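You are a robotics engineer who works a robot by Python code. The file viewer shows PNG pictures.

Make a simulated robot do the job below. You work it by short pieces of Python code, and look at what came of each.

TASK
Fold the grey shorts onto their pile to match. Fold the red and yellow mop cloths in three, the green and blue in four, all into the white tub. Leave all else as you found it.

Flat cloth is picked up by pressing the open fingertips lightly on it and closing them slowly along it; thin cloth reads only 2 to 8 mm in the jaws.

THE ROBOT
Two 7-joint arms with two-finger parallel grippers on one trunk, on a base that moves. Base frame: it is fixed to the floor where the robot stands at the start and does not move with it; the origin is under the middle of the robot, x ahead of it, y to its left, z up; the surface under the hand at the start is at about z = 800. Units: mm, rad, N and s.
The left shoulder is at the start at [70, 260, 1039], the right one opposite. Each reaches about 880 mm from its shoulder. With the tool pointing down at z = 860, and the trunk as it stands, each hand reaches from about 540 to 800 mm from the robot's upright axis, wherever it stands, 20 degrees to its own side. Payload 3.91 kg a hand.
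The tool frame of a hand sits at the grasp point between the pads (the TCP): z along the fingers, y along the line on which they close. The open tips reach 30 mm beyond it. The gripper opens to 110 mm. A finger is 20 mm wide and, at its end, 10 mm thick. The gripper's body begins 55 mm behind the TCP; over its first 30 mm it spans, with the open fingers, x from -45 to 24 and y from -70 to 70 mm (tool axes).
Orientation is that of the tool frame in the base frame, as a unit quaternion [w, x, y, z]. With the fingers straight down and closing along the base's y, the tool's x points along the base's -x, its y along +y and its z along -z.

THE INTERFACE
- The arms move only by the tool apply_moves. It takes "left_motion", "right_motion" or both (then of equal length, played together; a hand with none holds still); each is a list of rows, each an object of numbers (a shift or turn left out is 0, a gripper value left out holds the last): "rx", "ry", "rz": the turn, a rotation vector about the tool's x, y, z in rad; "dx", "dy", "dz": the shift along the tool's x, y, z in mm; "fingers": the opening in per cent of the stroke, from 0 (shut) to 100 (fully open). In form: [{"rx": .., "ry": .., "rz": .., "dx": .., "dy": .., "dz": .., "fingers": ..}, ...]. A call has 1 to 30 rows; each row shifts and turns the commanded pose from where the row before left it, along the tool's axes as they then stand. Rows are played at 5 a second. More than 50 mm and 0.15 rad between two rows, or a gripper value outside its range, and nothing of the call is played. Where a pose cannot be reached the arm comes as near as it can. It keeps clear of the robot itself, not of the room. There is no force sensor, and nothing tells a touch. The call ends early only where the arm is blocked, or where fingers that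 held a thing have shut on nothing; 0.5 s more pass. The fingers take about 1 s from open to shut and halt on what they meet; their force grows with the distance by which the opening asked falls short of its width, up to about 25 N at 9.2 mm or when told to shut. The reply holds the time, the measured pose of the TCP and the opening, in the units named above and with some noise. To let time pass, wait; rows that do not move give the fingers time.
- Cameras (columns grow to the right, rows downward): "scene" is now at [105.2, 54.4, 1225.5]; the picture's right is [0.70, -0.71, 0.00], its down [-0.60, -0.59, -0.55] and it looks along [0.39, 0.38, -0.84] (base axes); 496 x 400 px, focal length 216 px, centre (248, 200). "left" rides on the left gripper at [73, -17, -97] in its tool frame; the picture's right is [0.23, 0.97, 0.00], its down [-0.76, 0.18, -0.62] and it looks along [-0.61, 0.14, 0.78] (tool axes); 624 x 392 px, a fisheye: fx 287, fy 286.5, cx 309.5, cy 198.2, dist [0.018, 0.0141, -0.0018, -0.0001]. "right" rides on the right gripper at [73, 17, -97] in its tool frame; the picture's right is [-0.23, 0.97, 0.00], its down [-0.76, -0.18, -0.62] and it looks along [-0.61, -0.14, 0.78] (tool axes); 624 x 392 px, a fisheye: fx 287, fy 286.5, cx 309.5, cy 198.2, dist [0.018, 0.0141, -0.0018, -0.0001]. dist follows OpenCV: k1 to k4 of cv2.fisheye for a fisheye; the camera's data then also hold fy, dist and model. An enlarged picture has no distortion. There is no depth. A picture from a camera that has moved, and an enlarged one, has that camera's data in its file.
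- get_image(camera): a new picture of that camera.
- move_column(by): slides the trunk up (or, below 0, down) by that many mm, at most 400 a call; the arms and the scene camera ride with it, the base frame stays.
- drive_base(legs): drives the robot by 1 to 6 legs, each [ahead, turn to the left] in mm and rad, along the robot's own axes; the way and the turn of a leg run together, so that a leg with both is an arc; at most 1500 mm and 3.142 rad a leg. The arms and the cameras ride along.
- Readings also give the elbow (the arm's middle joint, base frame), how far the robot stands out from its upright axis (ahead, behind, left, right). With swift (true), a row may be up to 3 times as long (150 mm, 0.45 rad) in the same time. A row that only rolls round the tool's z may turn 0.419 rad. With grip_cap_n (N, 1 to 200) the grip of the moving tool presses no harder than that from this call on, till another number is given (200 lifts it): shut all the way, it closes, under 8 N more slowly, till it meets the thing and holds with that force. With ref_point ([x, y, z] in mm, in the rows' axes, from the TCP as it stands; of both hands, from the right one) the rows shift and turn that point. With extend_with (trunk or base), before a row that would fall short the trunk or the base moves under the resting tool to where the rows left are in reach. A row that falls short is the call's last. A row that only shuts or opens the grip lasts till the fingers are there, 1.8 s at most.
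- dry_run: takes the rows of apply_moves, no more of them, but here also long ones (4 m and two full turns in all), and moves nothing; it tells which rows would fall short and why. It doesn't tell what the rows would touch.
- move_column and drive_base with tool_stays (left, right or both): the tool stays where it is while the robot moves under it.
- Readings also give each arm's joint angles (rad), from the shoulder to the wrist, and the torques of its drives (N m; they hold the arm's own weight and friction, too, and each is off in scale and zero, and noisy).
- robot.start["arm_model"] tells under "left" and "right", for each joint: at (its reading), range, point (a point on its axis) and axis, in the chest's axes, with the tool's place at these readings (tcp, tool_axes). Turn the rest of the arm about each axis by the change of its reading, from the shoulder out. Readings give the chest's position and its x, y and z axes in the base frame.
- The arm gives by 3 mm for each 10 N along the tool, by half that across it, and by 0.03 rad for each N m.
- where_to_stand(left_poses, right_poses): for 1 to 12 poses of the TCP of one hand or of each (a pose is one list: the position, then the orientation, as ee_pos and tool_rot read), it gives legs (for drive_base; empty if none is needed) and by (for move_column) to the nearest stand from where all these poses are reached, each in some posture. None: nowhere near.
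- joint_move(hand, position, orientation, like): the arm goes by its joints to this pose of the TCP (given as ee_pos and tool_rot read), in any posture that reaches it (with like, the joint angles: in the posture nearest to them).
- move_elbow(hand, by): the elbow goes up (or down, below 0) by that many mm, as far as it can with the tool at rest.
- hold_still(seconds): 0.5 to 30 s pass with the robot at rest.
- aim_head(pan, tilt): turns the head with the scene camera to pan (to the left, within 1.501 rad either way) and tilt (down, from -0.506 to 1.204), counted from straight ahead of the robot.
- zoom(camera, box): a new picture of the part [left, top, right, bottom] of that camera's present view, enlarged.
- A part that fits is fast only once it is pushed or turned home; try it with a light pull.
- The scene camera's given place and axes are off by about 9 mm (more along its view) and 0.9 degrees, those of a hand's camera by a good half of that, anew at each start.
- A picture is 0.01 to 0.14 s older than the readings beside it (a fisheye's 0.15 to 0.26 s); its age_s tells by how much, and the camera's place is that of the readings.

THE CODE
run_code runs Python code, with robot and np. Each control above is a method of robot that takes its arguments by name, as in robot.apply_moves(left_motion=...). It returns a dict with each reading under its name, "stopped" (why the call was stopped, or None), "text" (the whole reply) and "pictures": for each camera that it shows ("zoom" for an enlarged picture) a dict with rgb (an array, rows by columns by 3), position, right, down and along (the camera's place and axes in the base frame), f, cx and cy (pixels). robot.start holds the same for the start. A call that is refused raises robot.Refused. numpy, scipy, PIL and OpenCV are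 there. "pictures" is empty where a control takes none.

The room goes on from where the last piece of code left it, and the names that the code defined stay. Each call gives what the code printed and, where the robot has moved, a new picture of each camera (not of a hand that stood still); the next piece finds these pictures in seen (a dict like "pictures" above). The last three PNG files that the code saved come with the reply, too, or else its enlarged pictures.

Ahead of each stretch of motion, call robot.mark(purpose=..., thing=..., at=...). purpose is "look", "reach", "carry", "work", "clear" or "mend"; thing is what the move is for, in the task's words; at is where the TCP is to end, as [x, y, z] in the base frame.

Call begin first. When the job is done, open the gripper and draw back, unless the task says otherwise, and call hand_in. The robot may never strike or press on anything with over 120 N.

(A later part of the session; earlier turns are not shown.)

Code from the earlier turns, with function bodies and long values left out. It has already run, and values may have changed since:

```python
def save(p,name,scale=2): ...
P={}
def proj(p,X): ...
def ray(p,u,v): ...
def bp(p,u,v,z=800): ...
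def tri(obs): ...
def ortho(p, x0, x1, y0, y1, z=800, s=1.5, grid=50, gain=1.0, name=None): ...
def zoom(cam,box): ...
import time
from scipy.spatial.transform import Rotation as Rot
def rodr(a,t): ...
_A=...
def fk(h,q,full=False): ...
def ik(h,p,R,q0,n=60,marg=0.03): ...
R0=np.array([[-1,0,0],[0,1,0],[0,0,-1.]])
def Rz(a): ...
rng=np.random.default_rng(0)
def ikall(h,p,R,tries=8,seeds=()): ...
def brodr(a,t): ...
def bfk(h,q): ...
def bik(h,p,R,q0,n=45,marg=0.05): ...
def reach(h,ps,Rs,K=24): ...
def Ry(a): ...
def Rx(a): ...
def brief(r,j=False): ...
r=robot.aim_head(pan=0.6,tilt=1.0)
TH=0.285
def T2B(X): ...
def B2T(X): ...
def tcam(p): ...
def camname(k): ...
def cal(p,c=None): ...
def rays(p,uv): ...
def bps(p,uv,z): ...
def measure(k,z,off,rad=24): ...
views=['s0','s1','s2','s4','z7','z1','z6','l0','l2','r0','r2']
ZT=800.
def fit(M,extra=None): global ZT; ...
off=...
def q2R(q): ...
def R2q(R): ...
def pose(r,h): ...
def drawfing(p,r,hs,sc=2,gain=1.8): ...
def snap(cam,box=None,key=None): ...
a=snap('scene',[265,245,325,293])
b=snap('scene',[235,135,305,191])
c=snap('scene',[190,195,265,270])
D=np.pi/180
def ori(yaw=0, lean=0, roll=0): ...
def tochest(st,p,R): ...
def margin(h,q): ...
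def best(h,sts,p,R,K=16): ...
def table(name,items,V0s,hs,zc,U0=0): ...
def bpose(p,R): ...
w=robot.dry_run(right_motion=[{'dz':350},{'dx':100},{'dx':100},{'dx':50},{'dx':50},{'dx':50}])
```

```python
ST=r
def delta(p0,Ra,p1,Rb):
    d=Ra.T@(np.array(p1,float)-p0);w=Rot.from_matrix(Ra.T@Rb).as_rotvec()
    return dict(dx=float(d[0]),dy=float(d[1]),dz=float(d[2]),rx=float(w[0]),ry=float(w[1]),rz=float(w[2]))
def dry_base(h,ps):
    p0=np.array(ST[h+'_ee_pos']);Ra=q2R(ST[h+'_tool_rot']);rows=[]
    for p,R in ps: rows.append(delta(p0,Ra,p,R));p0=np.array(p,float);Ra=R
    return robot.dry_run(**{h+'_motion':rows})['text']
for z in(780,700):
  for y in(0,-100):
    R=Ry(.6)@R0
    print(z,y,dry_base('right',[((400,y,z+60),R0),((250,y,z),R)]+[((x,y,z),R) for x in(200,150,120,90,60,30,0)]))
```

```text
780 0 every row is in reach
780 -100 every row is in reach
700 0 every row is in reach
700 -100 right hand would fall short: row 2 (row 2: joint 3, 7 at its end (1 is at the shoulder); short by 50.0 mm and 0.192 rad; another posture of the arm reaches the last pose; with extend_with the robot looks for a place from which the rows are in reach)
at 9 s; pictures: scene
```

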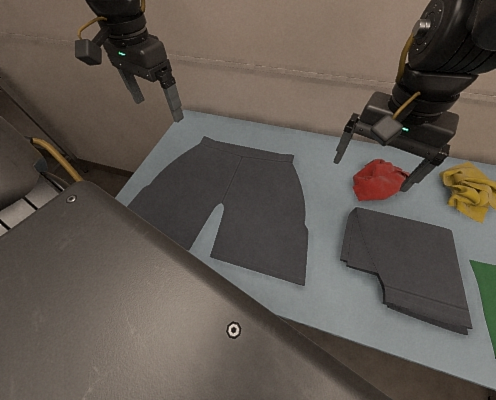

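```python
R=Ry(.9)@R0
for z in(800,700):
    print(z,dry_base('right',[((400,0,z+60),R0),((250,0,z),Ry(.6)@R0),((100,0,z),R)]+[((x,0,z),R) for x in(0,-30,-60,-90,-120,-150)]))
R=Ry(1.3)@R0
for x in(60,):
    print(x,dry_base('right',[((400,0,860),R0),((250,0,800),Ry(.6)@R0),((x,0,800),R)]+[((x,0,z),R) for z in(850,900,950,1000,1050,1100)]))
for y in(-60,-120,-180):
    R=Ry(.9)@R0
    print(y,dry_base('right',[((400,0,860),R0),((250,0,800),Ry(.6)@R0),((100,0,800),R),((0,y,800),R)]+[((x,y,800),R) for x in(-30,-60,-90,-120,-150)]))
```

```text
800 right hand would fall short: row 5, 6, 7, 8, 9 (row 5: the arm would meet the robot's body; short by 4.0 mm and 0.0 rad; no clear posture reaches the last pose from here; it does with the base -200.0 mm ahead and 0.0 to the left; with extend_with the robot looks for a place from which the rows are in reach)
700 right hand would fall short: row 5, 6, 7, 8, 9 (row 5: the arm would meet the robot's body; short by 5.0 mm and 0.0 rad; no clear posture reaches the last pose from here; it does with the base -200.0 mm ahead and 0.0 to the left; with extend_with the robot looks for a place from which the rows are in reach)
60 right hand would fall short: row 6, 7, 8, 9 (row 6: the arm would meet the robot's body; short by 8.0 mm and 0.0 rad; the last pose is in reach with the trunk moved by -500.0 mm; with extend_with the robot looks for a place from which the rows are in reach)
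-60 right hand would fall short: row 5, 6, 7, 8, 9 (row 5: the arm would meet the robot's body; short by 4.0 mm and 0.0 rad; no clear posture reaches the last pose from here; it does with the base -200.0 mm ahead and 0.0 to the left; with extend_with the robot looks for a place from which the rows are in reach)
-120 right hand would fall short: row 5, 6, 7, 8, 9 (row 5: the arm would meet the robot's body; short by 4.0 mm and 0.0 rad; no clear posture reaches the last pose from here; it does with the base -200.0 mm ahead and 0.0 to the left; with extend_with the robot looks for a place from which the rows are in reach)
-180 every row is in reach
at 9 s; pictures: scene
```

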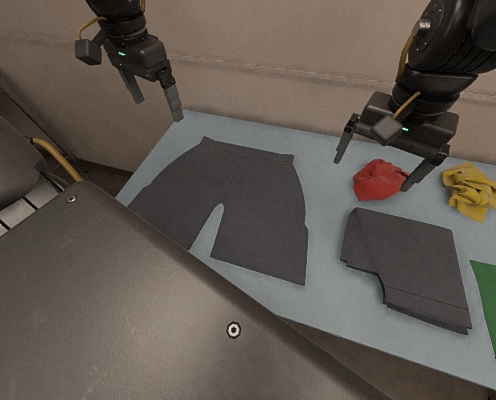

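```python
a=P['s1']['rgb'][300:400,170:290];b=P['s2']['rgb'][300:400,170:290]
c=P['s1']['rgb'][150:250,300:400];d=P['s2']['rgb'][150:250,300:400]
im=np.concatenate([np.concatenate([a,c],1),np.concatenate([b,d],1)],0)
save(np.clip(im*2.2,0,255).astype(np.uint8),'a.png',6)
_=ortho(cal(P['z6']),150,950,-1250,-450,z=ZT,s=1.2,name='b.png')
_=ortho(cal(P['s2']),150,950,-1250,-450,z=ZT,s=1.2,name='c.png')
```

```text
at 9 s; pictures: a.png, b.png, c.png
```

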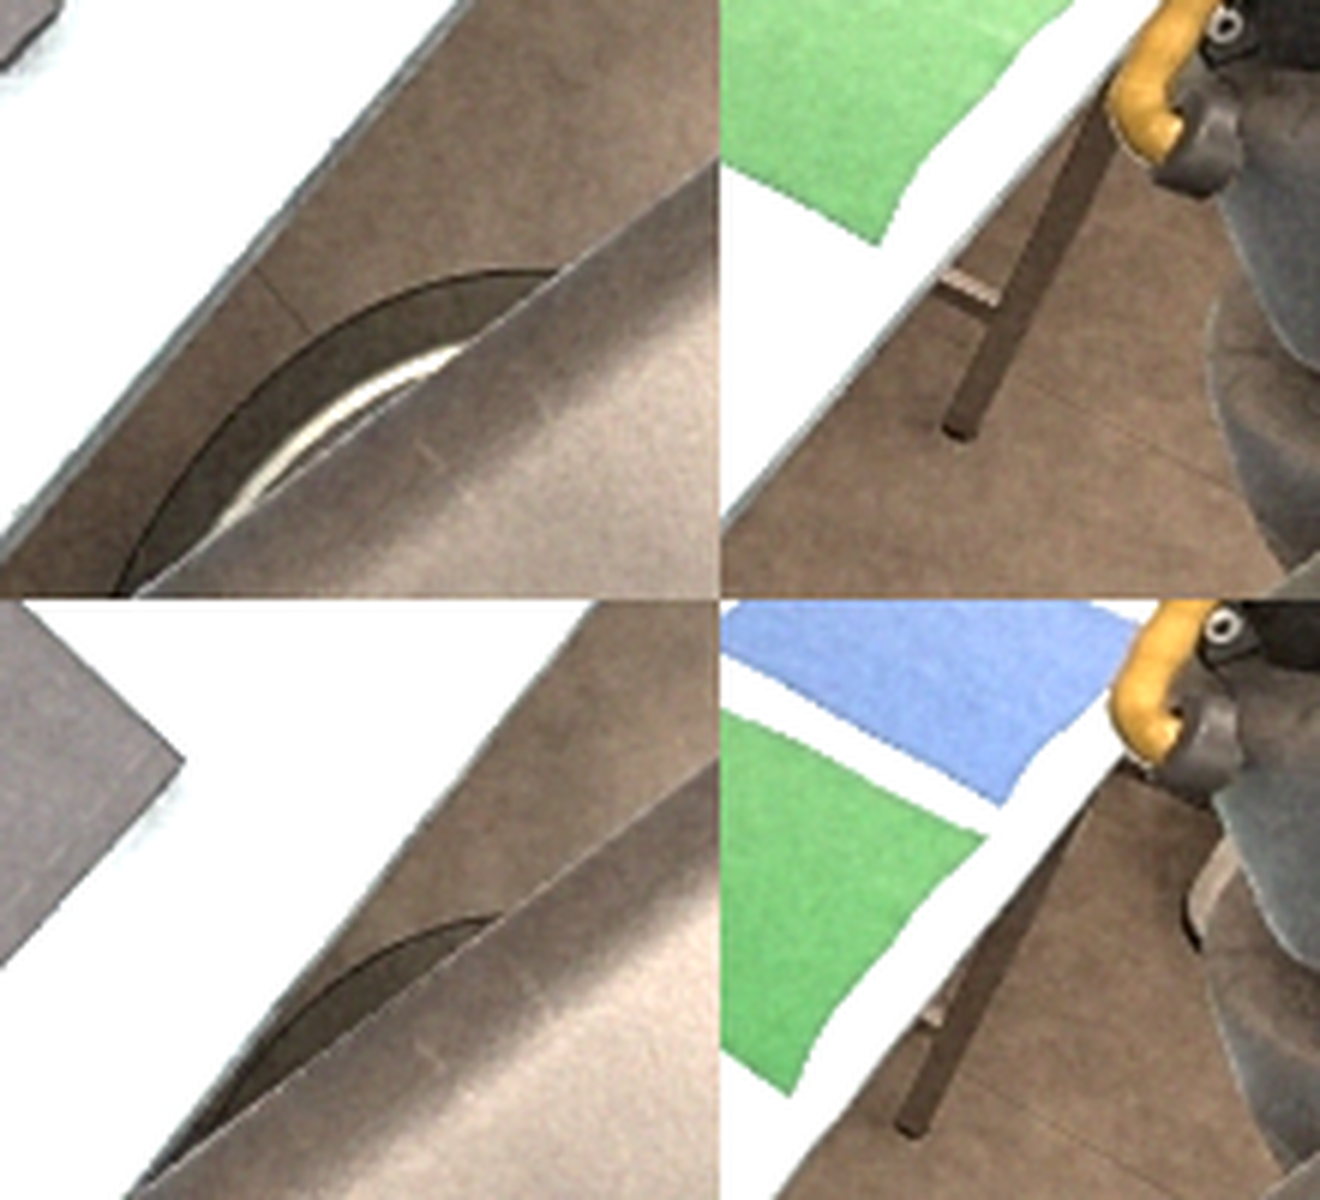

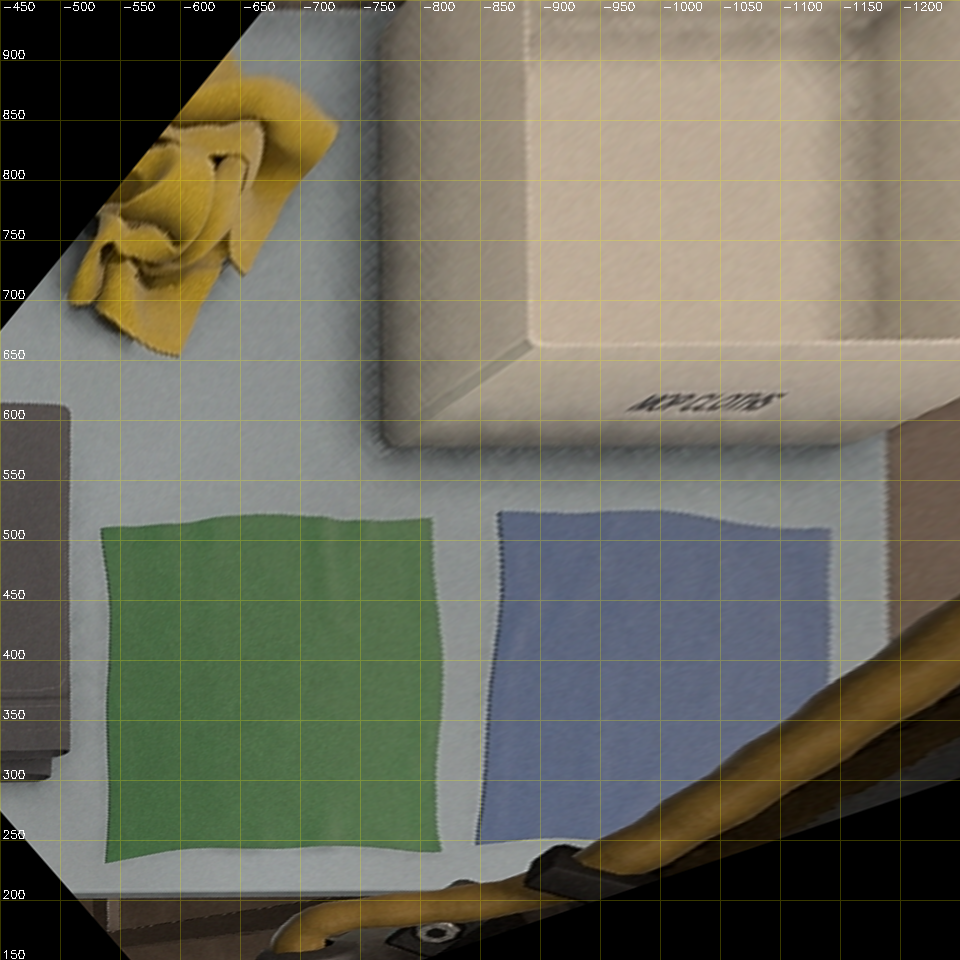

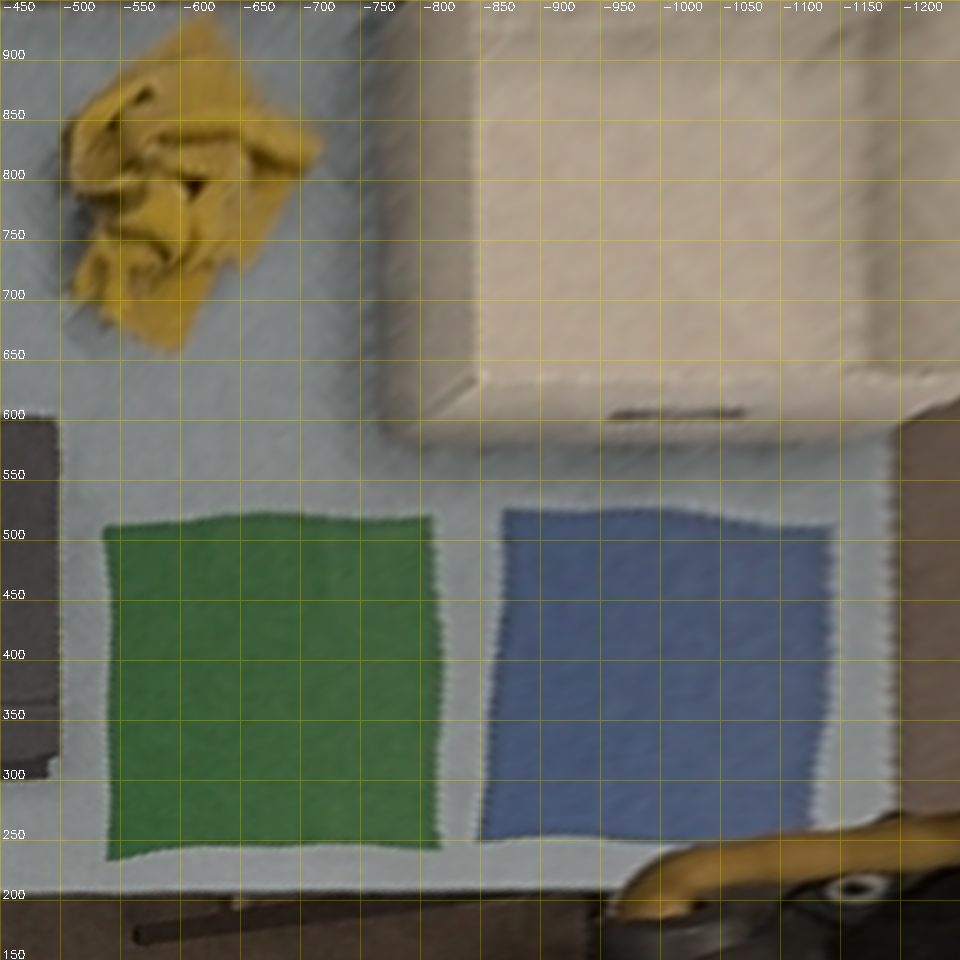

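```python
c1,c2=cal(P['s1']),cal(P['s2'])
f=lambda x,y,x0,y0:((x+.5)/6-.5+x0,(y+.5)/6-.5+y0)
print('foot',bp(c1,*f(958-720,436,300,150),0),bp(c2,*f(910-720,1134-600,300,150),0))
print('foot sides',bp(c1,*f(942-720,430,300,150),0),bp(c1,*f(976-720,436,300,150),0))
for z in(100,200,300):
    for c,pts in((c1,[(120,592),(200,450),(310,335),(430,280),(550,270)]),(c2,[(150,580),(250,440),(380,345),(490,316)])):
        X=np.array([bp(c,*f(x,y,170,300),z) for x,y in pts]);print(z,np.round(np.hypot(X[:,0],X[:,1])),np.round(np.arctan2(X[:,1],X[:,0])/D+TH/D))
z6=cal(P['z6'])
for n,(u,v) in dict(nl=(405,287),fl=(90,176),fr=(367,63),nr=(669,134)).items():
    print('tub rim',n,[np.round(bp(z6,u/2,v/2,z)) for z in(865,875)])
print('tub nl',tri([(z6,405/2,287/2),(c2,549/2,298/2)]),'\nfl',tri([(z6,45,88),(c2,444/2,249/2)]))
```

```text
foot [  249.30122788 -1157.73556692     0.        ] [  248.45024592 -1156.23008885     0.        ]
foot sides [  267.15028927 -1153.50502607     0.        ] [  233.76435487 -1171.40027895     0.        ]
100 [295. 298. 302. 299. 297.] [ 34.  18.  -0. -18. -35.]
100 [320. 309. 300. 295.] [ 35.  15.  -7. -26.]
200 [276. 281. 286. 285. 283.] [ 32.  16.  -1. -18. -34.]
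200 [301. 294. 287. 283.] [ 34.  14.  -8. -26.]
300 [257. 264. 271. 270. 268.] [ 30.  15.  -2. -18. -34.]
300 [283. 279. 275. 271.] [ 32.  13.  -9. -26.]
tub rim nl [array([ 583., -775.,  865.]), array([ 570., -756.,  875.])]
tub rim fl [array([ 926., -774.,  865.]), array([ 904., -756.,  875.])]
tub rim fr [array([  931., -1171.,   865.]), array([  909., -1142.,   875.])]
tub rim nr [array([  587., -1177.,   865.]), array([  574., -1148.,   875.])]
tub nl (array([ 586.52222884, -781.61865543,  861.66172499]), [array([1., 0.]), array([-0.3, -0. ])]) 
fl (array([ 930.29628075, -776.6398372 ,  863.41601701]), [array([-0.3,  0. ]), array([ 0.1, -0. ])])
at 9 s; pictures: none, as the robot has not moved
```

```python
for U0,V0s in((60,[280,320]),(110,[250,285])):
  for zc in(1290,1350):
    print('U0',U0)
    table('end',[('left',(755,410,845),[ori(0,15,-15),ori(0,30,-15)]),('right',(312,522,845),[ori(45,20,-10),ori(70,20,-10),ori(30,10,-10)])],V0s,[-10,0,10,20,30],zc,U0)
    table('start',[('left',(755,50,832),[ori(0,0),ori(0,10)]),('right',(312,-72,832),[ori(0,0),ori(-30,0)])],V0s,[-65,-55,-45,-35,-25],zc,U0)
```

```text
U0 60
end zc 1290 h: [-10, 0, 10, 20, 30]
  280 58/..  63/ 7  41/17  ../28  ../24
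  320 64/ 8  59/17  32/27  ../27  ../22
start zc 1290 h: [-65, -55, -45, -35, -25]
  280 26/16  34/26  45/15  38/ 8  ../ 3
  320 30/19  45/18  52/28  ../13  ../21
U0 60
end zc 1350 h: [-10, 0, 10, 20, 30]
  280 84/..  58/ 9  20/19  ../30  ../42
  320 77/12  52/20   9/29  ../40  ../40
start zc 1350 h: [-65, -55, -45, -35, -25]
  280 51/11  54/30  52/37  ../26  ../38
  320 53/17  58/24  29/23  ../30  ../17
U0 110
end zc 1290 h: [-10, 0, 10, 20, 30]
  250 50/..  79/..  48/ 7  32/16  ../24
  285 55/ 2  62/ 8  55/16  25/25  ../19
start zc 1290 h: [-65, -55, -45, -35, -25]
  250 26/ 7  22/22  29/26  43/23  30/13
  285 20/17  25/25  37/11  42/17  19/13
U0 110
end zc 1350 h: [-10, 0, 10, 20, 30]
  250 81/..  79/ 2  49/10  19/18  ../28
  285 82/ 2  65/10  47/19  10/28  ../36
start zc 1350 h: [-65, -55, -45, -35, -25]
  250 37/23  44/20  53/18  44/29  17/28
  285 40/23  49/20  60/33  39/16  ../17
at 9 s; pictures: none, as the robot has not moved
```

```python
def arcp(a,b,H,s,pw=.75):
    a=np.array(a,float);b=np.array(b,float);p=a+(b-a)*s;p[2]+=H*np.sin(np.pi*s)**pw if 0<s<1 else 0;return p
hs=list(range(-60,21,10))
for zc in(1330,1400):
    print('zc',zc,hs)
    for s in np.arange(0,1.01,.1):
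        sts=[(50,310,h,zc) for h in hs]
        pl=arcp((755,50,832),(755,410,845),130,s);pr=arcp((312,-72,832),(312,522,845),170,s)
        ml=np.max([best('left',sts,pl,R,8)[0] for R in(ori(0,15),ori(-20,35),ori(0,35))],0)
        rs=[best('right',sts,pr,R,8)[0] for R in(ori(-20,20),ori(20,20),ori(55,20),ori(55,45),ori(90,20))]
        mr=np.max(rs,0);ar=np.argmax(rs,0)
        print('%.1f'%s,'  '.join(('%2d'%(a*100) if a>0 else '..')+'/'+('%2d%s'%(b*100,'abcde'[c]) if b>0 else '.. ') for a,b,c in zip(ml,mr,ar)))
```

```text
zc 1330 [-60, -50, -40, -30, -20, -10, 0, 10, 20]
0.0 91/50d  88/66d  64/40a  29/67d  ../71d  ../65d  ../58d  ../59d  ../57d
0.1 73/31b  74/56b  74/65d  49/22e  29/41d  ../31d  ../26d  ../25d  ../12e
0.2 56/54d  60/53d  66/33d  54/28c  46/19d  14/11e  ../ 5d  ../ 2d  ../ 2d
0.3 48/25c  51/37d  58/33d  63/32e  53/ 6d  28/ 2e  ../..   ../..   ../.. 
0.4 42/42d  45/39d  49/33c  55/31e  58/15e  42/..   11/..   ../..   ../.. 
0.5 39/ 9d  42/39d  46/26d  52/18e  58/20e  46/..   23/..   ../..   ../.. 
0.6 46/17d  42/26d  46/31d  52/21d  52/16e  46/10e  34/..    2/..   ../.. 
0.7 45/ 7d  55/10d  45/18d  52/17d  59/18d  56/19e  43/ 8e  12/ 7e  ../.. 
0.8 48/ 3d  56/10d  49/12d  54/23d  63/34d  62/36d  45/27d  20/ 5c  ../14e
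0.9 50/ 6d  62/ 9d  71/16d  65/19d  73/30d  62/36d  52/43d  25/35d  ../27e
1.0 68/ 3d  74/ 5d  83/ 8d  92/12d  84/15d  80/25d  54/32d  18/37d  ../40d
zc 1400 [-60, -50, -40, -30, -20, -10, 0, 10, 20]
0.0 76/47a  63/64a  28/91d  ../90d  ../70b  ../86d  ../82d  ../73d  ../64e
0.1 93/39c  86/40a  74/49b  37/52b  ../61d  ../53d  ../47d  ../46d  ../51d
0.2 85/57d  71/60d  88/62d  67/51d  31/40d  ../31d  ../26d  ../23d  ../20d
0.3 72/31d  79/63d  79/50d  77/37d  49/26d  12/19e  ../10d  ../ 7d  ../ 6d
0.4 69/43d  72/55d  75/28e  71/43e  57/19d  37/16e  ../ 2d  ../..   ../.. 
0.5 56/28d  65/26d  64/42d  78/30c  70/29e  46/17e  16/ 6e  ../..   ../.. 
0.6 60/23d  67/18b  74/17b  65/37d  73/34e  57/21e  28/14c  ../ 5b  ../.. 
0.7 62/16d  70/10b  65/37d  76/48d  76/41d  54/32d  35/27e  ../21e  ../13e
0.8 57/12d  72/21d  78/25d  85/38d  82/45d  65/52d  36/46d  ../39d  ../31d
0.9 75/10d  81/14d  89/19d  88/27d  94/34d  75/40d  45/42d  ../50d  ../47d
1.0 71/..   96/ 2d  104/ 5d  104/11d  86/16d  62/18d  24/28d  ../36d  ../46d
at 9 s; pictures: none, as the robot has not moved
```

```python
def stand(r=None):
    r=r or ST;x,y,h=r['robot x, y, heading'];c=B2T(r['chest position']);ax=r['chest axes'][0]
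    return (c[0],c[1],(np.arctan2(ax[1],ax[0])-TH)/D,c[2])
def mark(purpose,thing,at): robot.mark(purpose=purpose,thing=thing,at=[round(float(v)) for v in T2B(at)])
def show(r=None,j=False):
    r=r or ST
    print('t',r['clock'],'stopped:',r['stopped'],'stand',np.round(stand(r),1))
    for h in('left','right'):
        p,R=pose(r,h);e=Rot.from_matrix(R@R0.T).as_euler('ZXY',degrees=True)
        print(' ',h,np.round(p,1),'yaw,lean,roll',np.round([e[0],-e[2],e[1]],1),'open',r[h+'_opening'],'elbow',np.round(B2T(r[h+'_elbow'])))
        if j: print('     q',r[h+'_joint angles'],'tau',r[h+'_joint torques'])
mark('reach','grey shorts',(755,50,900))
ST=robot.move_column(by=140)
ST=robot.drive_base(legs=[[52,0],[0,-73.5*D],[-322,0],[0,38*D]]);show(j=True);print(ST['robot x, y, heading'],ST['chest position'])
ST=robot.aim_head(pan=0.45,tilt=1.0)
p=snap('scene',None,'s5')
_=ortho(cal(p),230,830,-550,600,z=ZT,s=1.2,gain=1.3,name='a.png')
```

```text
t 19.5 stopped: None stand [  53.9  311.6  -53.2 1388.6]
  left [ 617.7  289.6 1323.8] yaw,lean,roll [-53.4   0.4   0.3] open 109.9 elbow [ 568.  531. 1633.]
     q [-0.131, 2.269, 0.311, 2.243, -1.182, 0.593, 2.52] tau [9.52, 12.31, 6.5, -4.02, 0.04, -0.01, 0.0]
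  right [ 333.   -51.4 1291.3] yaw,lean,roll [-53.2   0.1   0. ] open 109.9 elbow [  94.  -48. 1670.]
     q [2.485, -0.147, -2.307, 1.784, -0.522, 0.721, -2.733] tau [17.05, 7.06, 2.23, -5.0, 0.0, -0.04, -0.13]
[-37.3, 313.5, -0.642] [-35.9, 314.2, 1388.6]
at 21 s; pictures: scene, right, left, a.png
```

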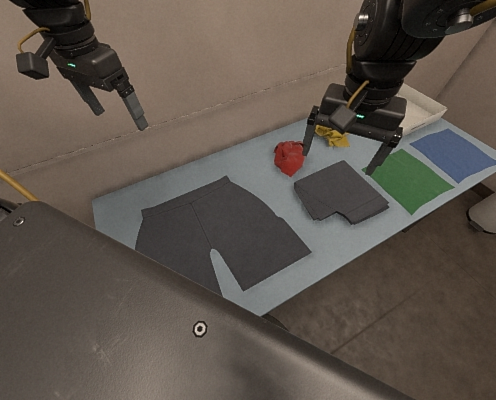

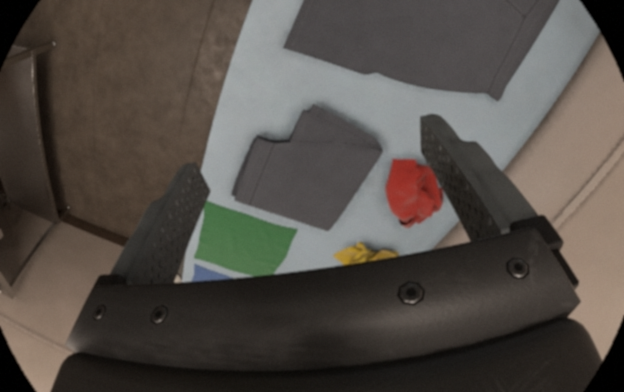

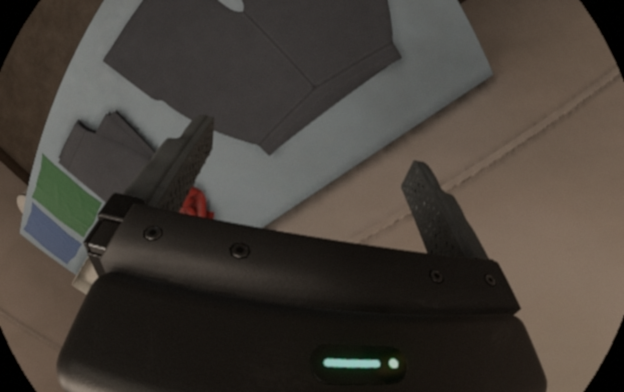

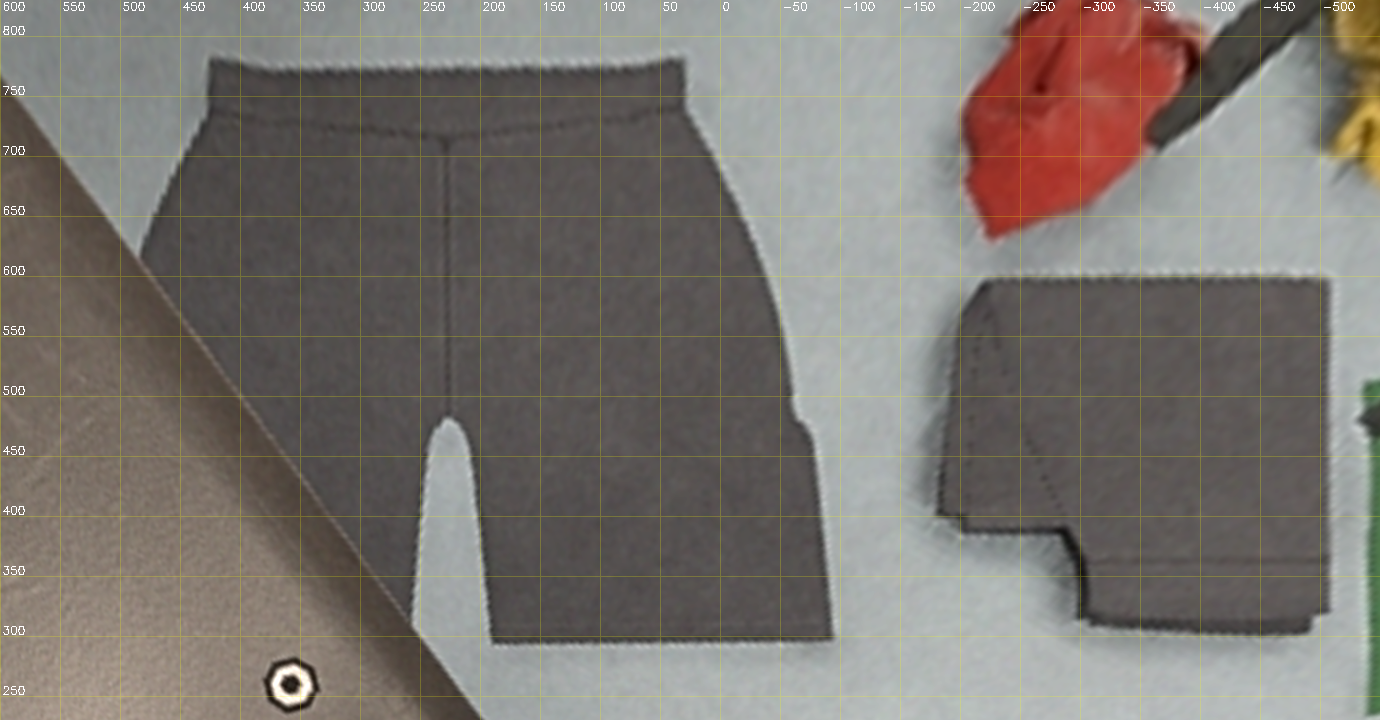

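```python
snap('left',[100,0,500,251],'lz5');snap('right',[130,0,530,251],'rz5');snap('scene',[120,150,330,320],'sz5');snap('scene',[280,110,496,284],'sz6')
views+=['s5','lz5','rz5','sz5','sz6','lz2','rz2']
for rad in(8,5):
    M={k:measure(k,ZT,off,rad) for k in views};off=fit(M)
print(np.round(cal(P['sz6'])['position']))
save(P['sz6'],'a.png',2)
from scipy.spatial.transform import Slerp
def follow(h,q,poses,sts,verbose=True):
    # follow poses continuously, pushing the joints away from their ends
    rg=_A[h]['rg'];out=[]
    for (p,R),st in zip(poses,sts):
        pc,Rc=tochest(st,p,R)
        q,ok=ik(h,pc,Rc,q,marg=.01)
        for _ in range(6):
            pp,RR,pts,axs=fk(h,q,True);J=np.r_[np.cross(axs,pp-pts).T/300,axs.T];n=np.linalg.svd(J)[2][-1]
            g=1/(q-rg[:,0]+.05)**2-1/(rg[:,1]-q+.05)**2
            q,ok=ik(h,pc,Rc,q+n*np.clip(.01*(g@n),-.03,.03),marg=.01)
        el=Rz(st[2]*D)@fk(h,q,True)[2][3]+[st[0],st[1],st[3]]
        out.append((q,ok,el))
        if verbose: print(h[0],np.round(p),round(st[2]),'ok' if ok else 'FAIL',np.round(q,2),'m%.2f'%margin(h,q.copy()),'el',np.round(el))
    return out
def lerp(s,ss,vals): return [np.interp(s,ss,v) for v in np.array(vals,float).T]
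st0=stand()
SS=np.r_[np.arange(0,.451,.075),[.45]*3,np.arange(.52,1.001,.08)];HH=np.r_[[st0[2]]*7,-40,-25,-8,[-8]*7]
PL=[(arcp((755,50,832),(755,410,845),130,s),ori(*lerp(s,[0,.45,1],[(0,15,0),(-10,30,0),(-5,28,-15)]))) for s in SS]
PR=[(arcp((312,-72,832),(312,522,845),170,s),ori(*lerp(s,[0,.45,1],[(-20,10,0),(55,40,0),(55,30,-5)]))) for s in SS]
sts=[(st0[0],st0[1],h,st0[3]) for h in HH]
m,q=best('left',sts[:1],*PL[0],K=64);oL=follow('left',q[0],PL,sts)
m,q=best('right',sts[:1],*PR[0],K=64);oR=follow('right',q[0],PR,sts)
```

```text
[ 8.600e+00 -1.100e+00  4.900e+00  1.070e+01 -1.700e+01  1.270e+01
 -3.000e+00  1.500e+00 -5.200e+00  7.900e+00  8.700e+00 -7.300e+00
  1.700e+00 -1.100e+00  1.300e+01 -1.700e+00 -2.600e+00 -9.000e+00
  7.989e+02 -1.000e-01  2.000e-01  0.000e+00] 
sd [0.4 1.4 1.6 0.8 0.5 0.8 1.2 1.9 1.9 2.3 1.6 1.4 0.5 1.3 1.6 0.8 0.9 0.8
 2.  0.1 0.2 0.1] med 0.4466901827209019 1804
[ 8.600e+00 -1.100e+00  4.900e+00  1.080e+01 -1.700e+01  1.270e+01
 -2.700e+00  1.500e+00 -5.200e+00  8.300e+00  8.200e+00 -7.300e+00
  1.700e+00 -1.000e+00  1.300e+01 -1.700e+00 -2.500e+00 -9.000e+00
  7.989e+02 -1.000e-01  3.000e-01  0.000e+00] 
sd [0.4 1.4 1.6 0.7 0.5 0.8 1.2 2.  2.  2.5 1.6 1.5 0.5 1.3 1.6 0.8 0.9 0.8
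 2.  0.1 0.2 0.1] med 0.44544633395410493 1796
[ 151.  227. 1572.]
l [755.  50. 832.] -53 ok [ 0.59  0.2  -0.06  0.82  0.01 -1.23  0.88] m0.52 el [ 500.  269. 1096.]
l [755.  77. 877.] -53 ok [ 0.46  0.24 -0.03  1.15 -0.02 -1.41  0.86] m0.60 el [ 491.  310. 1074.]
l [755. 104. 906.] -53 ok [ 0.38  0.27  0.01  1.35 -0.05 -1.5   0.84] m0.51 el [ 484.  340. 1062.]
l [755. 131. 929.] -53 ok [ 0.31  0.29  0.06  1.5  -0.07 -1.54  0.8 ] m0.46 el [ 477.  365. 1054.]
l [755. 158. 947.] -53 ok [ 0.24  0.3   0.13  1.63 -0.09 -1.57  0.75] m0.44 el [ 468.  387. 1047.]
l [755. 185. 959.] -53 ok [ 0.18  0.3   0.2   1.73 -0.1  -1.56  0.68] m0.45 el [ 455.  407. 1041.]
l [755. 212. 967.] -53 ok [ 0.12  0.29  0.28  1.81 -0.12 -1.53  0.61] m0.47 el [ 439.  423. 1034.]
l [755. 212. 967.] -40 ok [ 0.34  0.28 -0.09  1.62 -0.13 -1.49  0.72] m0.51 el [ 453.  446. 1054.]
l [755. 212. 967.] -25 ok [ 0.58  0.13 -0.42  1.32 -0.14 -1.39  0.77] m0.53 el [ 450.  452. 1089.]
l [755. 212. 967.] -8 ok [ 0.83 -0.17 -0.66  0.83 -0.18 -1.16  0.82] m0.23 el [ 433.  438. 1156.]
l [755. 237. 969.] -8 ok [ 0.78 -0.11 -0.61  0.94 -0.26 -1.19  0.85] m0.29 el [ 430.  461. 1141.]
l [755. 266. 965.] -8 ok [ 0.74 -0.06 -0.53  1.03 -0.34 -1.19  0.87] m0.34 el [ 424.  484. 1127.]
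l [755. 295. 955.] -8 ok [ 0.69 -0.01 -0.46  1.08 -0.4  -1.17  0.89] m0.39 el [ 417.  504. 1115.]
l [755. 324. 940.] -8 ok [ 0.65  0.03 -0.4   1.09 -0.46 -1.12  0.91] m0.43 el [ 409.  522. 1106.]
l [755. 352. 918.] -8 ok [ 0.62  0.07 -0.35  1.07 -0.51 -1.05  0.92] m0.47 el [ 403.  540. 1098.]
l [755. 381. 890.] -8 ok [ 0.6   0.11 -0.33  1.01 -0.53 -0.94  0.91] m0.51 el [ 399.  558. 1094.]
l [755. 410. 845.] -8 ok [ 0.6   0.14 -0.33  0.85 -0.5  -0.76  0.87] m0.54 el [ 400.  569. 1095.]
r [312. -72. 832.] -53 ok [ 0.38 -0.01 -0.59  1.3  -1.03 -1.34  1.04] m0.39 el [   4.  -20. 1048.]
r [312. -27. 890.] -53 ok [ 0.2  -0.22 -0.26  1.55 -1.33 -1.6   0.81] m0.13 el [  19.   70. 1034.]
r [312.  17. 928.] -53 ok [-0.   -0.36 -0.18  1.8  -1.03 -1.68  0.15] m0.04 el [  17.  159. 1037.]
r [312.  62. 958.] -53 ok [-0.13 -0.35 -0.4   1.96 -0.32 -1.69 -0.6 ] m0.05 el [ -10.  199. 1037.]
r [312. 106. 981.] -53 ok [-0.17 -0.35 -0.59  2.02  0.18 -1.75 -1.12] m0.05 el [ -17.  215. 1040.]
r [312. 151. 997.] -53 ok [-0.16 -0.35 -0.74  2.03  0.56 -1.83 -1.53] m0.05 el [ -13.  215. 1041.]
r [ 312.  195. 1006.] -53 ok [-0.11 -0.35 -0.87  1.98  0.88 -1.94 -1.86] m0.05 el [  -2.  207. 1042.]
r [ 312.  195. 1006.] -40 ok [-0.11 -0.24 -0.82  2.14  0.97 -1.92 -1.77] m0.09 el [  -4.  164. 1026.]
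r [ 312.  195. 1006.] -25 ok [-0.16 -0.1  -0.76  2.32  1.04 -1.86 -1.66] m0.15 el [  -3.  116. 1016.]
r [ 312.  195. 1006.] -8 ok [-0.39 -0.16 -0.47  2.5   0.92 -1.78 -1.66] m0.01 el [ -17.  135. 1035.]
r [ 312.  237. 1009.] -8 ok [-0.38 -0.08 -0.67  2.47  0.76 -1.64 -1.32] m0.04 el [ -22.  108. 1031.]
r [ 312.  284. 1004.] -8 ok [-0.31  0.02 -0.82  2.39  0.4  -1.53 -0.78] m0.13 el [  -6.   73. 1022.]
r [312. 332. 991.] -8 ok [-0.09  0.12 -1.03  2.27 -0.   -1.49 -0.08] m0.25 el [  67.   26. 1010.]
r [312. 379. 970.] -8 ok [ 0.17  0.12 -1.3   2.11 -0.11 -1.47  0.35] m0.40 el [ 155.   20. 1016.]
r [312. 427. 941.] -8 ok [ 0.3   0.03 -1.48  1.92 -0.1  -1.42  0.54] m0.43 el [ 204.   49. 1028.]
r [312. 474. 904.] -8 ok [ 0.35 -0.09 -1.59  1.69 -0.05 -1.33  0.61] m0.31 el [ 224.   91. 1038.]
r [312. 522. 845.] -8 ok [ 0.34 -0.24 -1.67  1.33  0.02 -1.15  0.61] m0.16 el [ 219.  145. 1048.]
at 21 s; pictures: a.png
```

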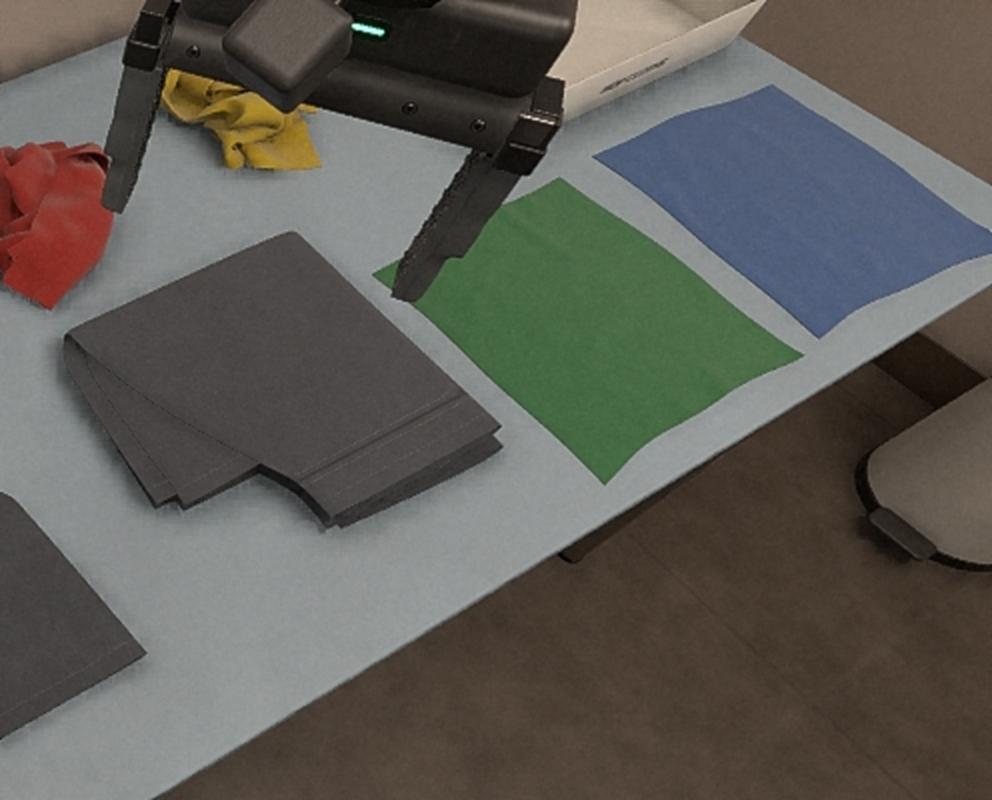

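```python
import itertools
res=[]
t=time.time()
m,qR0=best('right',[st0],(312,-72,832),ori(-20,10,0),K=64)
for sm,hend,my,ml,H in itertools.product((.35,.5),(-15,-8),(20,50,80),(10,25,40),(120,)):
    SS=np.r_[np.linspace(0,sm,6),[sm]*3,np.linspace(sm,1,7)[1:]];HH=np.r_[[st0[2]]*6,np.linspace(st0[2],hend,4)[1:],[hend]*6]
    PR=[(arcp((312,-72,832),(312,522,845),H,s),ori(*lerp(s,[0,sm,1],[(-20,10,0),(my,ml,0),(55,30,-5)]))) for s in SS]
    o=follow('right',qR0[0],PR,[(st0[0],st0[1],h,st0[3]) for h in HH],False)
    ms=[margin('right',a.copy()) if ok else -1 for a,ok,_ in o]
    res.append((round(min(ms),2),round(np.mean(ms),2),sm,hend,my,ml,H,np.round(ms,2).tolist()))
for x in sorted(res,reverse=True)[:10]:print(x)
print(time.time()-t)
```

```text
(np.float64(0.16), np.float64(0.37), 0.5, -8, 50, 40, 120, [0.42, 0.39, 0.44, 0.48, 0.45, 0.4, 0.46, 0.3, 0.17, 0.24, 0.34, 0.48, 0.44, 0.31, 0.16])
(np.float64(0.14), np.float64(0.34), 0.5, -8, 20, 40, 120, [0.42, 0.35, 0.35, 0.39, 0.37, 0.37, 0.41, 0.29, 0.19, 0.26, 0.36, 0.48, 0.38, 0.27, 0.14])
(np.float64(0.13), np.float64(0.38), 0.5, -8, 80, 40, 120, [0.42, 0.42, 0.5, 0.5, 0.43, 0.31, 0.55, 0.42, 0.26, 0.28, 0.36, 0.49, 0.4, 0.27, 0.13])
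(np.float64(0.12), np.float64(0.38), 0.35, -8, 50, 40, 120, [0.42, 0.44, 0.53, 0.6, 0.6, 0.58, 0.47, 0.3, 0.17, 0.16, 0.22, 0.37, 0.47, 0.3, 0.12])
(np.float64(0.11), np.float64(0.41), 0.35, -8, 80, 40, 120, [0.42, 0.47, 0.57, 0.6, 0.56, 0.45, 0.65, 0.44, 0.28, 0.22, 0.25, 0.37, 0.44, 0.29, 0.11])
(np.float64(0.09), np.float64(0.34), 0.5, -15, 20, 40, 120, [0.42, 0.35, 0.35, 0.39, 0.37, 0.37, 0.42, 0.32, 0.23, 0.31, 0.41, 0.44, 0.33, 0.22, 0.09])
(np.float64(0.07), np.float64(0.38), 0.5, -15, 80, 40, 120, [0.42, 0.42, 0.5, 0.5, 0.43, 0.31, 0.52, 0.48, 0.33, 0.36, 0.43, 0.45, 0.33, 0.21, 0.07])
(np.float64(0.07), np.float64(0.36), 0.5, -15, 50, 40, 120, [0.42, 0.39, 0.44, 0.48, 0.45, 0.4, 0.48, 0.35, 0.23, 0.29, 0.4, 0.46, 0.33, 0.21, 0.07])
(np.float64(0.07), np.float64(0.3), 0.5, -8, 80, 25, 120, [0.42, 0.36, 0.39, 0.37, 0.28, 0.16, 0.37, 0.42, 0.23, 0.29, 0.39, 0.33, 0.25, 0.18, 0.07])
(np.float64(0.06), np.float64(0.31), 0.35, -8, 20, 40, 120, [0.42, 0.41, 0.46, 0.56, 0.57, 0.53, 0.37, 0.24, 0.12, 0.14, 0.23, 0.17, 0.17, 0.15, 0.06])
6.3535075187683105
at 21 s; pictures: none, as the robot has not moved
```

```python
CMD={}
def sync(h=None):
    for k in([h] if h else('left','right')): CMD[k]=pose(ST,k)
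def jmove(h,p,R,like=None):
    global ST
    if like is None:
        m,q=best(h,[stand()],p,R,K=64);like=q[0];print(h,'margin',m,np.round(like,2))
    b=bpose(p,R)
    ST=robot.joint_move(hand=h,position=b[:3],orientation=b[3:],like=[float(x) for x in like]);CMD[h]=(np.array(p,float),R)
sync()
mark('reach','grey shorts: right hem corner',(318,-64,900))
jmove('right',(318,-64,900),ori(-40,10))
mark('reach','grey shorts: right waist corner',(755,60,900))
jmove('left',(755,60,900),ori(0,12))
show(j=True)
```

```text
right margin [0.31293272] [ 0.25 -0.09 -0.67  1.6   0.09 -1.69  0.35]
left margin [0.59472814] [ 0.64  0.32 -0.01  0.96 -0.85 -1.41  1.62]
t 30.0 stopped: None stand [  53.6  311.   -53.2 1388.7]
  left [755.2  60.1 899.7] yaw,lean,roll [ 0.2 12.  -0.1] open 109.9 elbow [ 537.  292. 1114.]
     q [0.621, 0.311, 0.003, 0.981, -0.799, -1.424, 1.566] tau [20.83, 5.79, 2.76, 6.67, 0.46, -0.12, 0.04]
  right [318.5 -64.  899.9] yaw,lean,roll [-40.1  10.   -0. ] open 109.9 elbow [-1.000e+00  3.800e+01  1.031e+03]
     q [0.248, -0.089, -0.667, 1.602, 0.079, -1.695, 0.365] tau [12.36, -8.55, 0.25, 7.96, 0.04, 0.06, -0.15]
at 30 s; pictures: scene, right, left
```

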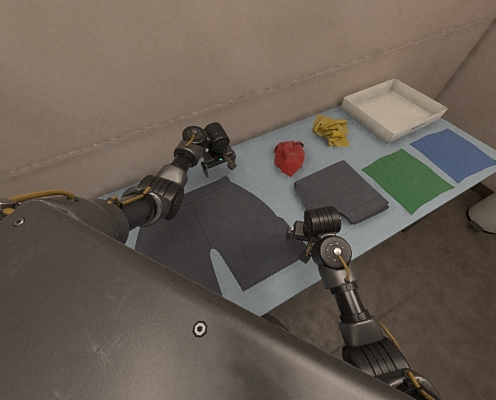

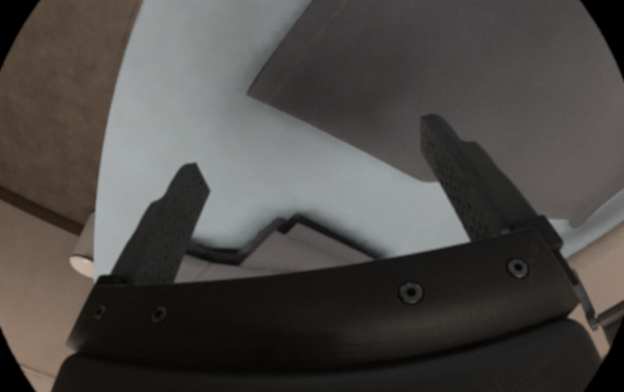

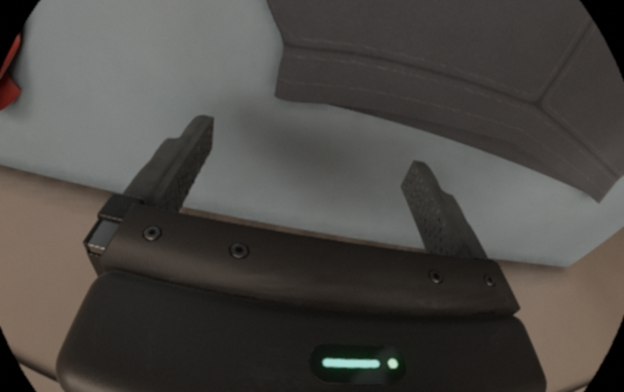

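```python
snap('left',None,'l6');snap('right',None,'r6');snap('left',[150,0,470,200],'lz6');snap('right',[150,0,470,200],'rz6')
views+=['l6','r6','lz6','rz6']
for rad in(6,4):
    M={k:measure(k,ZT,off,rad) for k in views};off=fit(M)
a=ortho(cal(P['lz6']),680,830,-20,160,z=803,s=4,grid=10,gain=1.5);b=ortho(cal(P['rz6']),240,390,-140,40,z=803,s=4,grid=10,gain=1.5)
save(np.concatenate([a,b],1),'a.png',1)
a=drawfing(P['lz6'],ST,['left'],1);b=drawfing(P['rz6'],ST,['right'],1)
save(np.concatenate([a,b],1),'b.png',1)
OPEN={'left':110.,'right':110.}
def rows_for(h,seq):
    # seq: list of (p,R,opening mm or None), one per row
    p0,Ra=CMD[h];rows=[]
    for p,R,o in seq:
        d=delta(p0,Ra,p,R)
        if o is not None:d['fingers']=float(np.clip(o/1.1,0,100))
        rows.append(d);p0=np.array(p,float);Ra=R
    return rows
def play(left=None,right=None,dry=False,quiet=False,**kw):
    global ST
    seqs={h:list(s) for h,s in(('left',left),('right',right)) if s}
    n=max(len(s) for s in seqs.values())
    for s in seqs.values(): s+=[s[-1]]*(n-len(s))
    if dry:
        t=robot.dry_run(**{h+'_motion':rows_for(h,s) for h,s in seqs.items()})['text'];print('dry:',t);return t.startswith('every')
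    for i in range(0,n,30):
        ST=robot.apply_moves(**{h+'_motion':rows_for(h,s[i:i+30]) for h,s in seqs.items()},**kw)
        bad=ST['stopped'] is not None or 'short' in ST['text']
        for h,s in seqs.items():
            e=s[i:i+30][-1];CMD[h]=(np.array(e[0],float),e[1])
            for x in s[i:i+30]:
                if x[2] is not None:OPEN[h]=x[2]
        if bad:
            print('!!',ST['text']);break
    if not quiet:show()
    return not bad
from scipy.interpolate import PchipInterpolator
def spline(h,wps,n=None,v=40,w=.13,start=None,ease=True):
    # wps: (p,R,opening) waypoints; smooth path, eased at both ends
    p0,Ra=start or CMD[h];ps=np.array([p0]+[np.array(x[0],float) for x in wps]);Rs=Rot.from_matrix([Ra]+[x[1] for x in wps])
    os_=[OPEN[h]]
    for x in wps: os_.append(x[2] if len(x)>2 and x[2] is not None else os_[-1])
    dl=np.maximum(np.linalg.norm(np.diff(ps,axis=0),axis=1)/v,(Rs[:-1].inv()*Rs[1:]).magnitude()/w)+1e-3
    t=np.r_[0,np.cumsum(dl)];f=PchipInterpolator(t,ps);sl=Slerp(t,Rs)
    N=n or max(1,int(np.ceil(t[-1]*1.08+(1.5 if ease else 0))))
    while True:
        sp=np.ones(N)
        if ease and N>3: sp[0]=.5;sp[-1]=.35;sp[-2]=.75
        tt=np.minimum(np.cumsum(sp)/sp.sum()*t[-1],t[-1]);pp=f(tt);RR=sl(tt)
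        RA=Rot.concatenate([Rs[0],RR])
        if np.linalg.norm(np.diff(np.r_[[p0],pp],axis=0),axis=1).max()<49 and (RA[:-1].inv()*RA[1:]).magnitude().max()<.148:break
        N+=1
    oo=np.interp(tt,t,os_);chg=len(set(os_))>1
    return [(pp[i],RR[i].as_matrix(),float(oo[i]) if chg else None) for i in range(N)]
def both(L=None,R=None,**kw):
    s={h:spline(h,x,**kw) for h,x in(('left',L),('right',R)) if x}
    n=max(len(x) for x in s.values());kw['n']=n
    return {h:spline(h,x,**kw) for h,x in(('left',L),('right',R)) if x}
def force(h,r,r0):
    q=np.array(r[h+'_joint angles']);pp,RR,pts,axs=fk(h,q,True);J=np.cross(axs,pp-pts)/1000
    dt=np.array(r[h+'_joint torques'])-np.array(r0[h+'_joint torques'])
    return -np.linalg.lstsq(J[:6],dt[:6],rcond=None)[0],dt
```

```text
[ 8.600e+00 -1.200e+00  4.900e+00  1.070e+01 -1.690e+01  1.290e+01
 -2.900e+00  2.500e+00 -4.600e+00  9.500e+00  8.100e+00 -7.000e+00
  1.600e+00 -1.000e+00  1.290e+01 -1.800e+00 -2.700e+00 -8.800e+00
  7.989e+02 -0.000e+00  2.000e-01  0.000e+00] 
sd [0.4 1.2 1.4 0.7 0.5 0.8 0.9 1.6 1.5 1.8 1.2 1.4 0.5 1.3 1.2 0.7 0.8 0.7
 1.7 0.1 0.2 0.1] med 0.4443365532042229 1850
[ 8.600e+00 -1.100e+00  5.000e+00  1.070e+01 -1.700e+01  1.270e+01
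 -2.700e+00  2.400e+00 -4.600e+00  9.700e+00  7.900e+00 -7.100e+00
  1.600e+00 -1.100e+00  1.300e+01 -1.700e+00 -2.500e+00 -8.900e+00
  7.988e+02 -0.000e+00  3.000e-01  0.000e+00] 
sd [0.4 1.2 1.4 0.7 0.5 0.8 1.  1.6 1.5 1.9 1.2 1.4 0.5 1.2 1.2 0.7 0.8 0.7
 1.7 0.1 0.2 0.1] med 0.46811950118810247 1839
at 30 s; pictures: a.png, b.png
```

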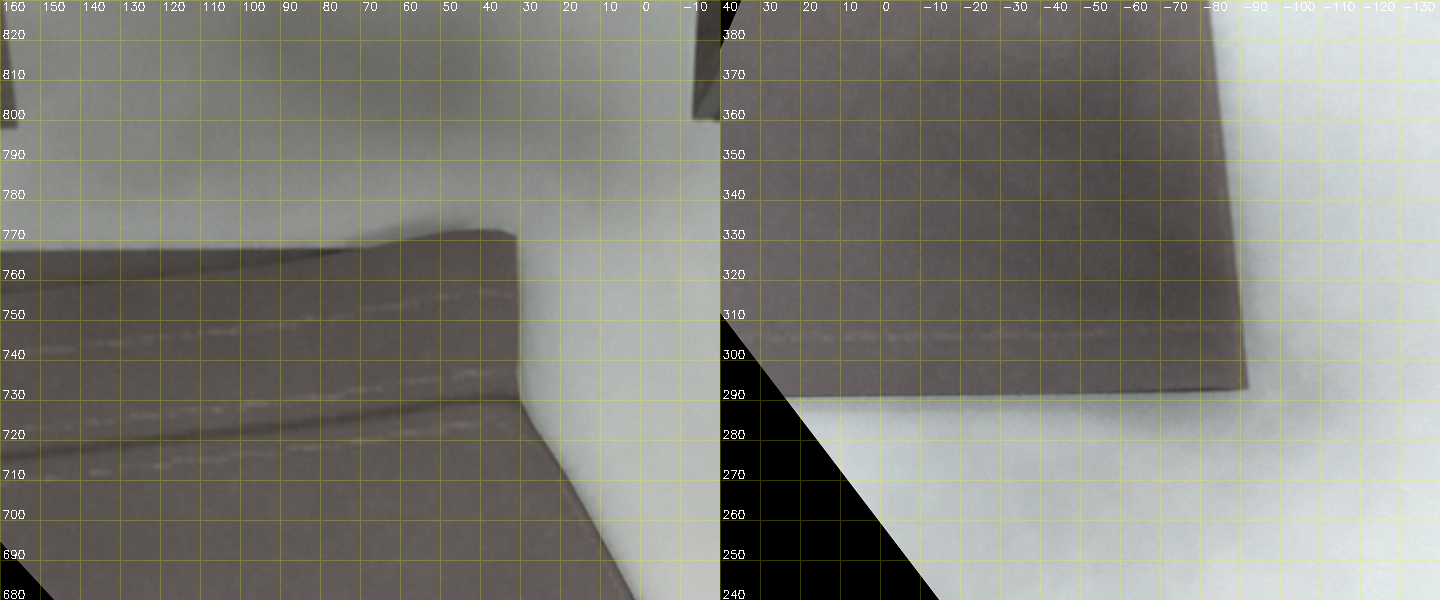

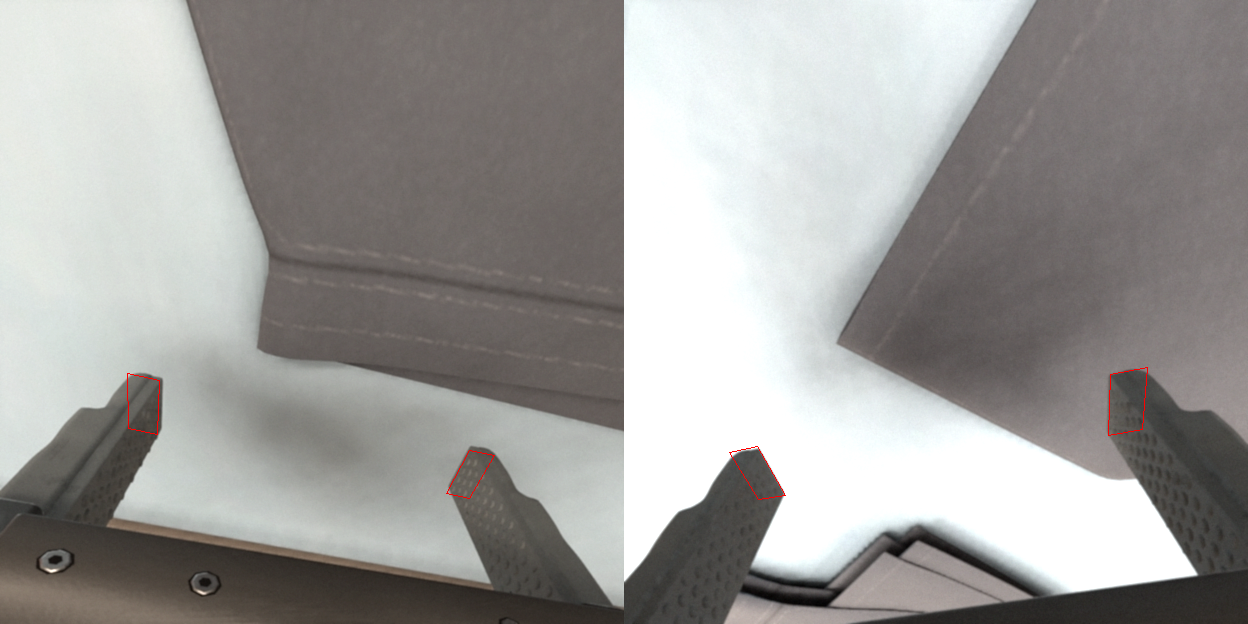

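```python
gL=np.array([748,60,0.]);gR=np.array([293+39*np.sin(40*D),-91+39*np.cos(40*D),0.])
Z=lambda z:np.array([0,0,z*1.])
mark('reach','grey shorts: right side corners',gR+Z(830))
s=both([(gL+Z(845),ori(0,12),42),(gL+Z(838),ori(0,12),42)],[(gR+Z(845),ori(-40,10),42),(gR+Z(838),ori(-40,10),42)],v=20)
play(**s)
r0=None;LOG=[]
zs={'left':838,'right':838};done={'left':False,'right':False}
for i in range(7):
    mv={}
    for h,g in(('left',gL),('right',gR)):
        if not done[h]: zs[h]-=1.5;mv[h]=[(g+Z(zs[h]),CMD[h][1],None)]
    if not mv:break
    play(**mv,quiet=True)
    if r0 is None:r0=ST
    for h in mv:
        F,dt=force(h,ST,r0);print(h,zs[h],np.round(pose(ST,h)[0],1),'F',np.round(F,1),np.round(dt,2))
        if F[2]>3.5 or pose(ST,h)[0][2]-zs[h]>1.5:done[h]=True
```

```text
t 31.5 stopped: None stand [  53.1  311.2  -53.2 1388.7]
  left [748.5  60.2 838.7] yaw,lean,roll [ 0.2 12.   0. ] open 42.2 elbow [ 537.  290. 1115.]
  right [318.3 -61.3 837.4] yaw,lean,roll [-40.1   9.9  -0.1] open 42.2 elbow [  -5.   45. 1029.]
left 836.5 [748.7  60.1 838.2] F [-0. -0. -0.] [0. 0. 0. 0. 0. 0. 0.]
right 836.5 [318.5 -61.3 836.6] F [-0. -0. -0.] [0. 0. 0. 0. 0. 0. 0.]
right 835.0 [318.  -61.2 835.4] F [-1.2 -1.4  1.8] [ 0.   -0.4  -0.15 -0.35 -0.05  0.16  0.02]
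right 833.5 [317.9 -61.  834.1] F [-0.7 -1.   2. ] [-0.32 -0.08 -0.21 -0.47 -0.03  0.11  0.06]
right 832.0 [318.  -61.  833.3] F [-0.6 -1.3  3.5] [-0.79  0.07 -0.47 -1.14 -0.02 -0.19  0.06]
right 830.5 [318.1 -61.  833.1] F [-2.6 -3.5  9.3] [-1.9   0.08 -0.64 -2.62 -0.05  0.03  0.06]
at 34 s; pictures: scene, right, left
```

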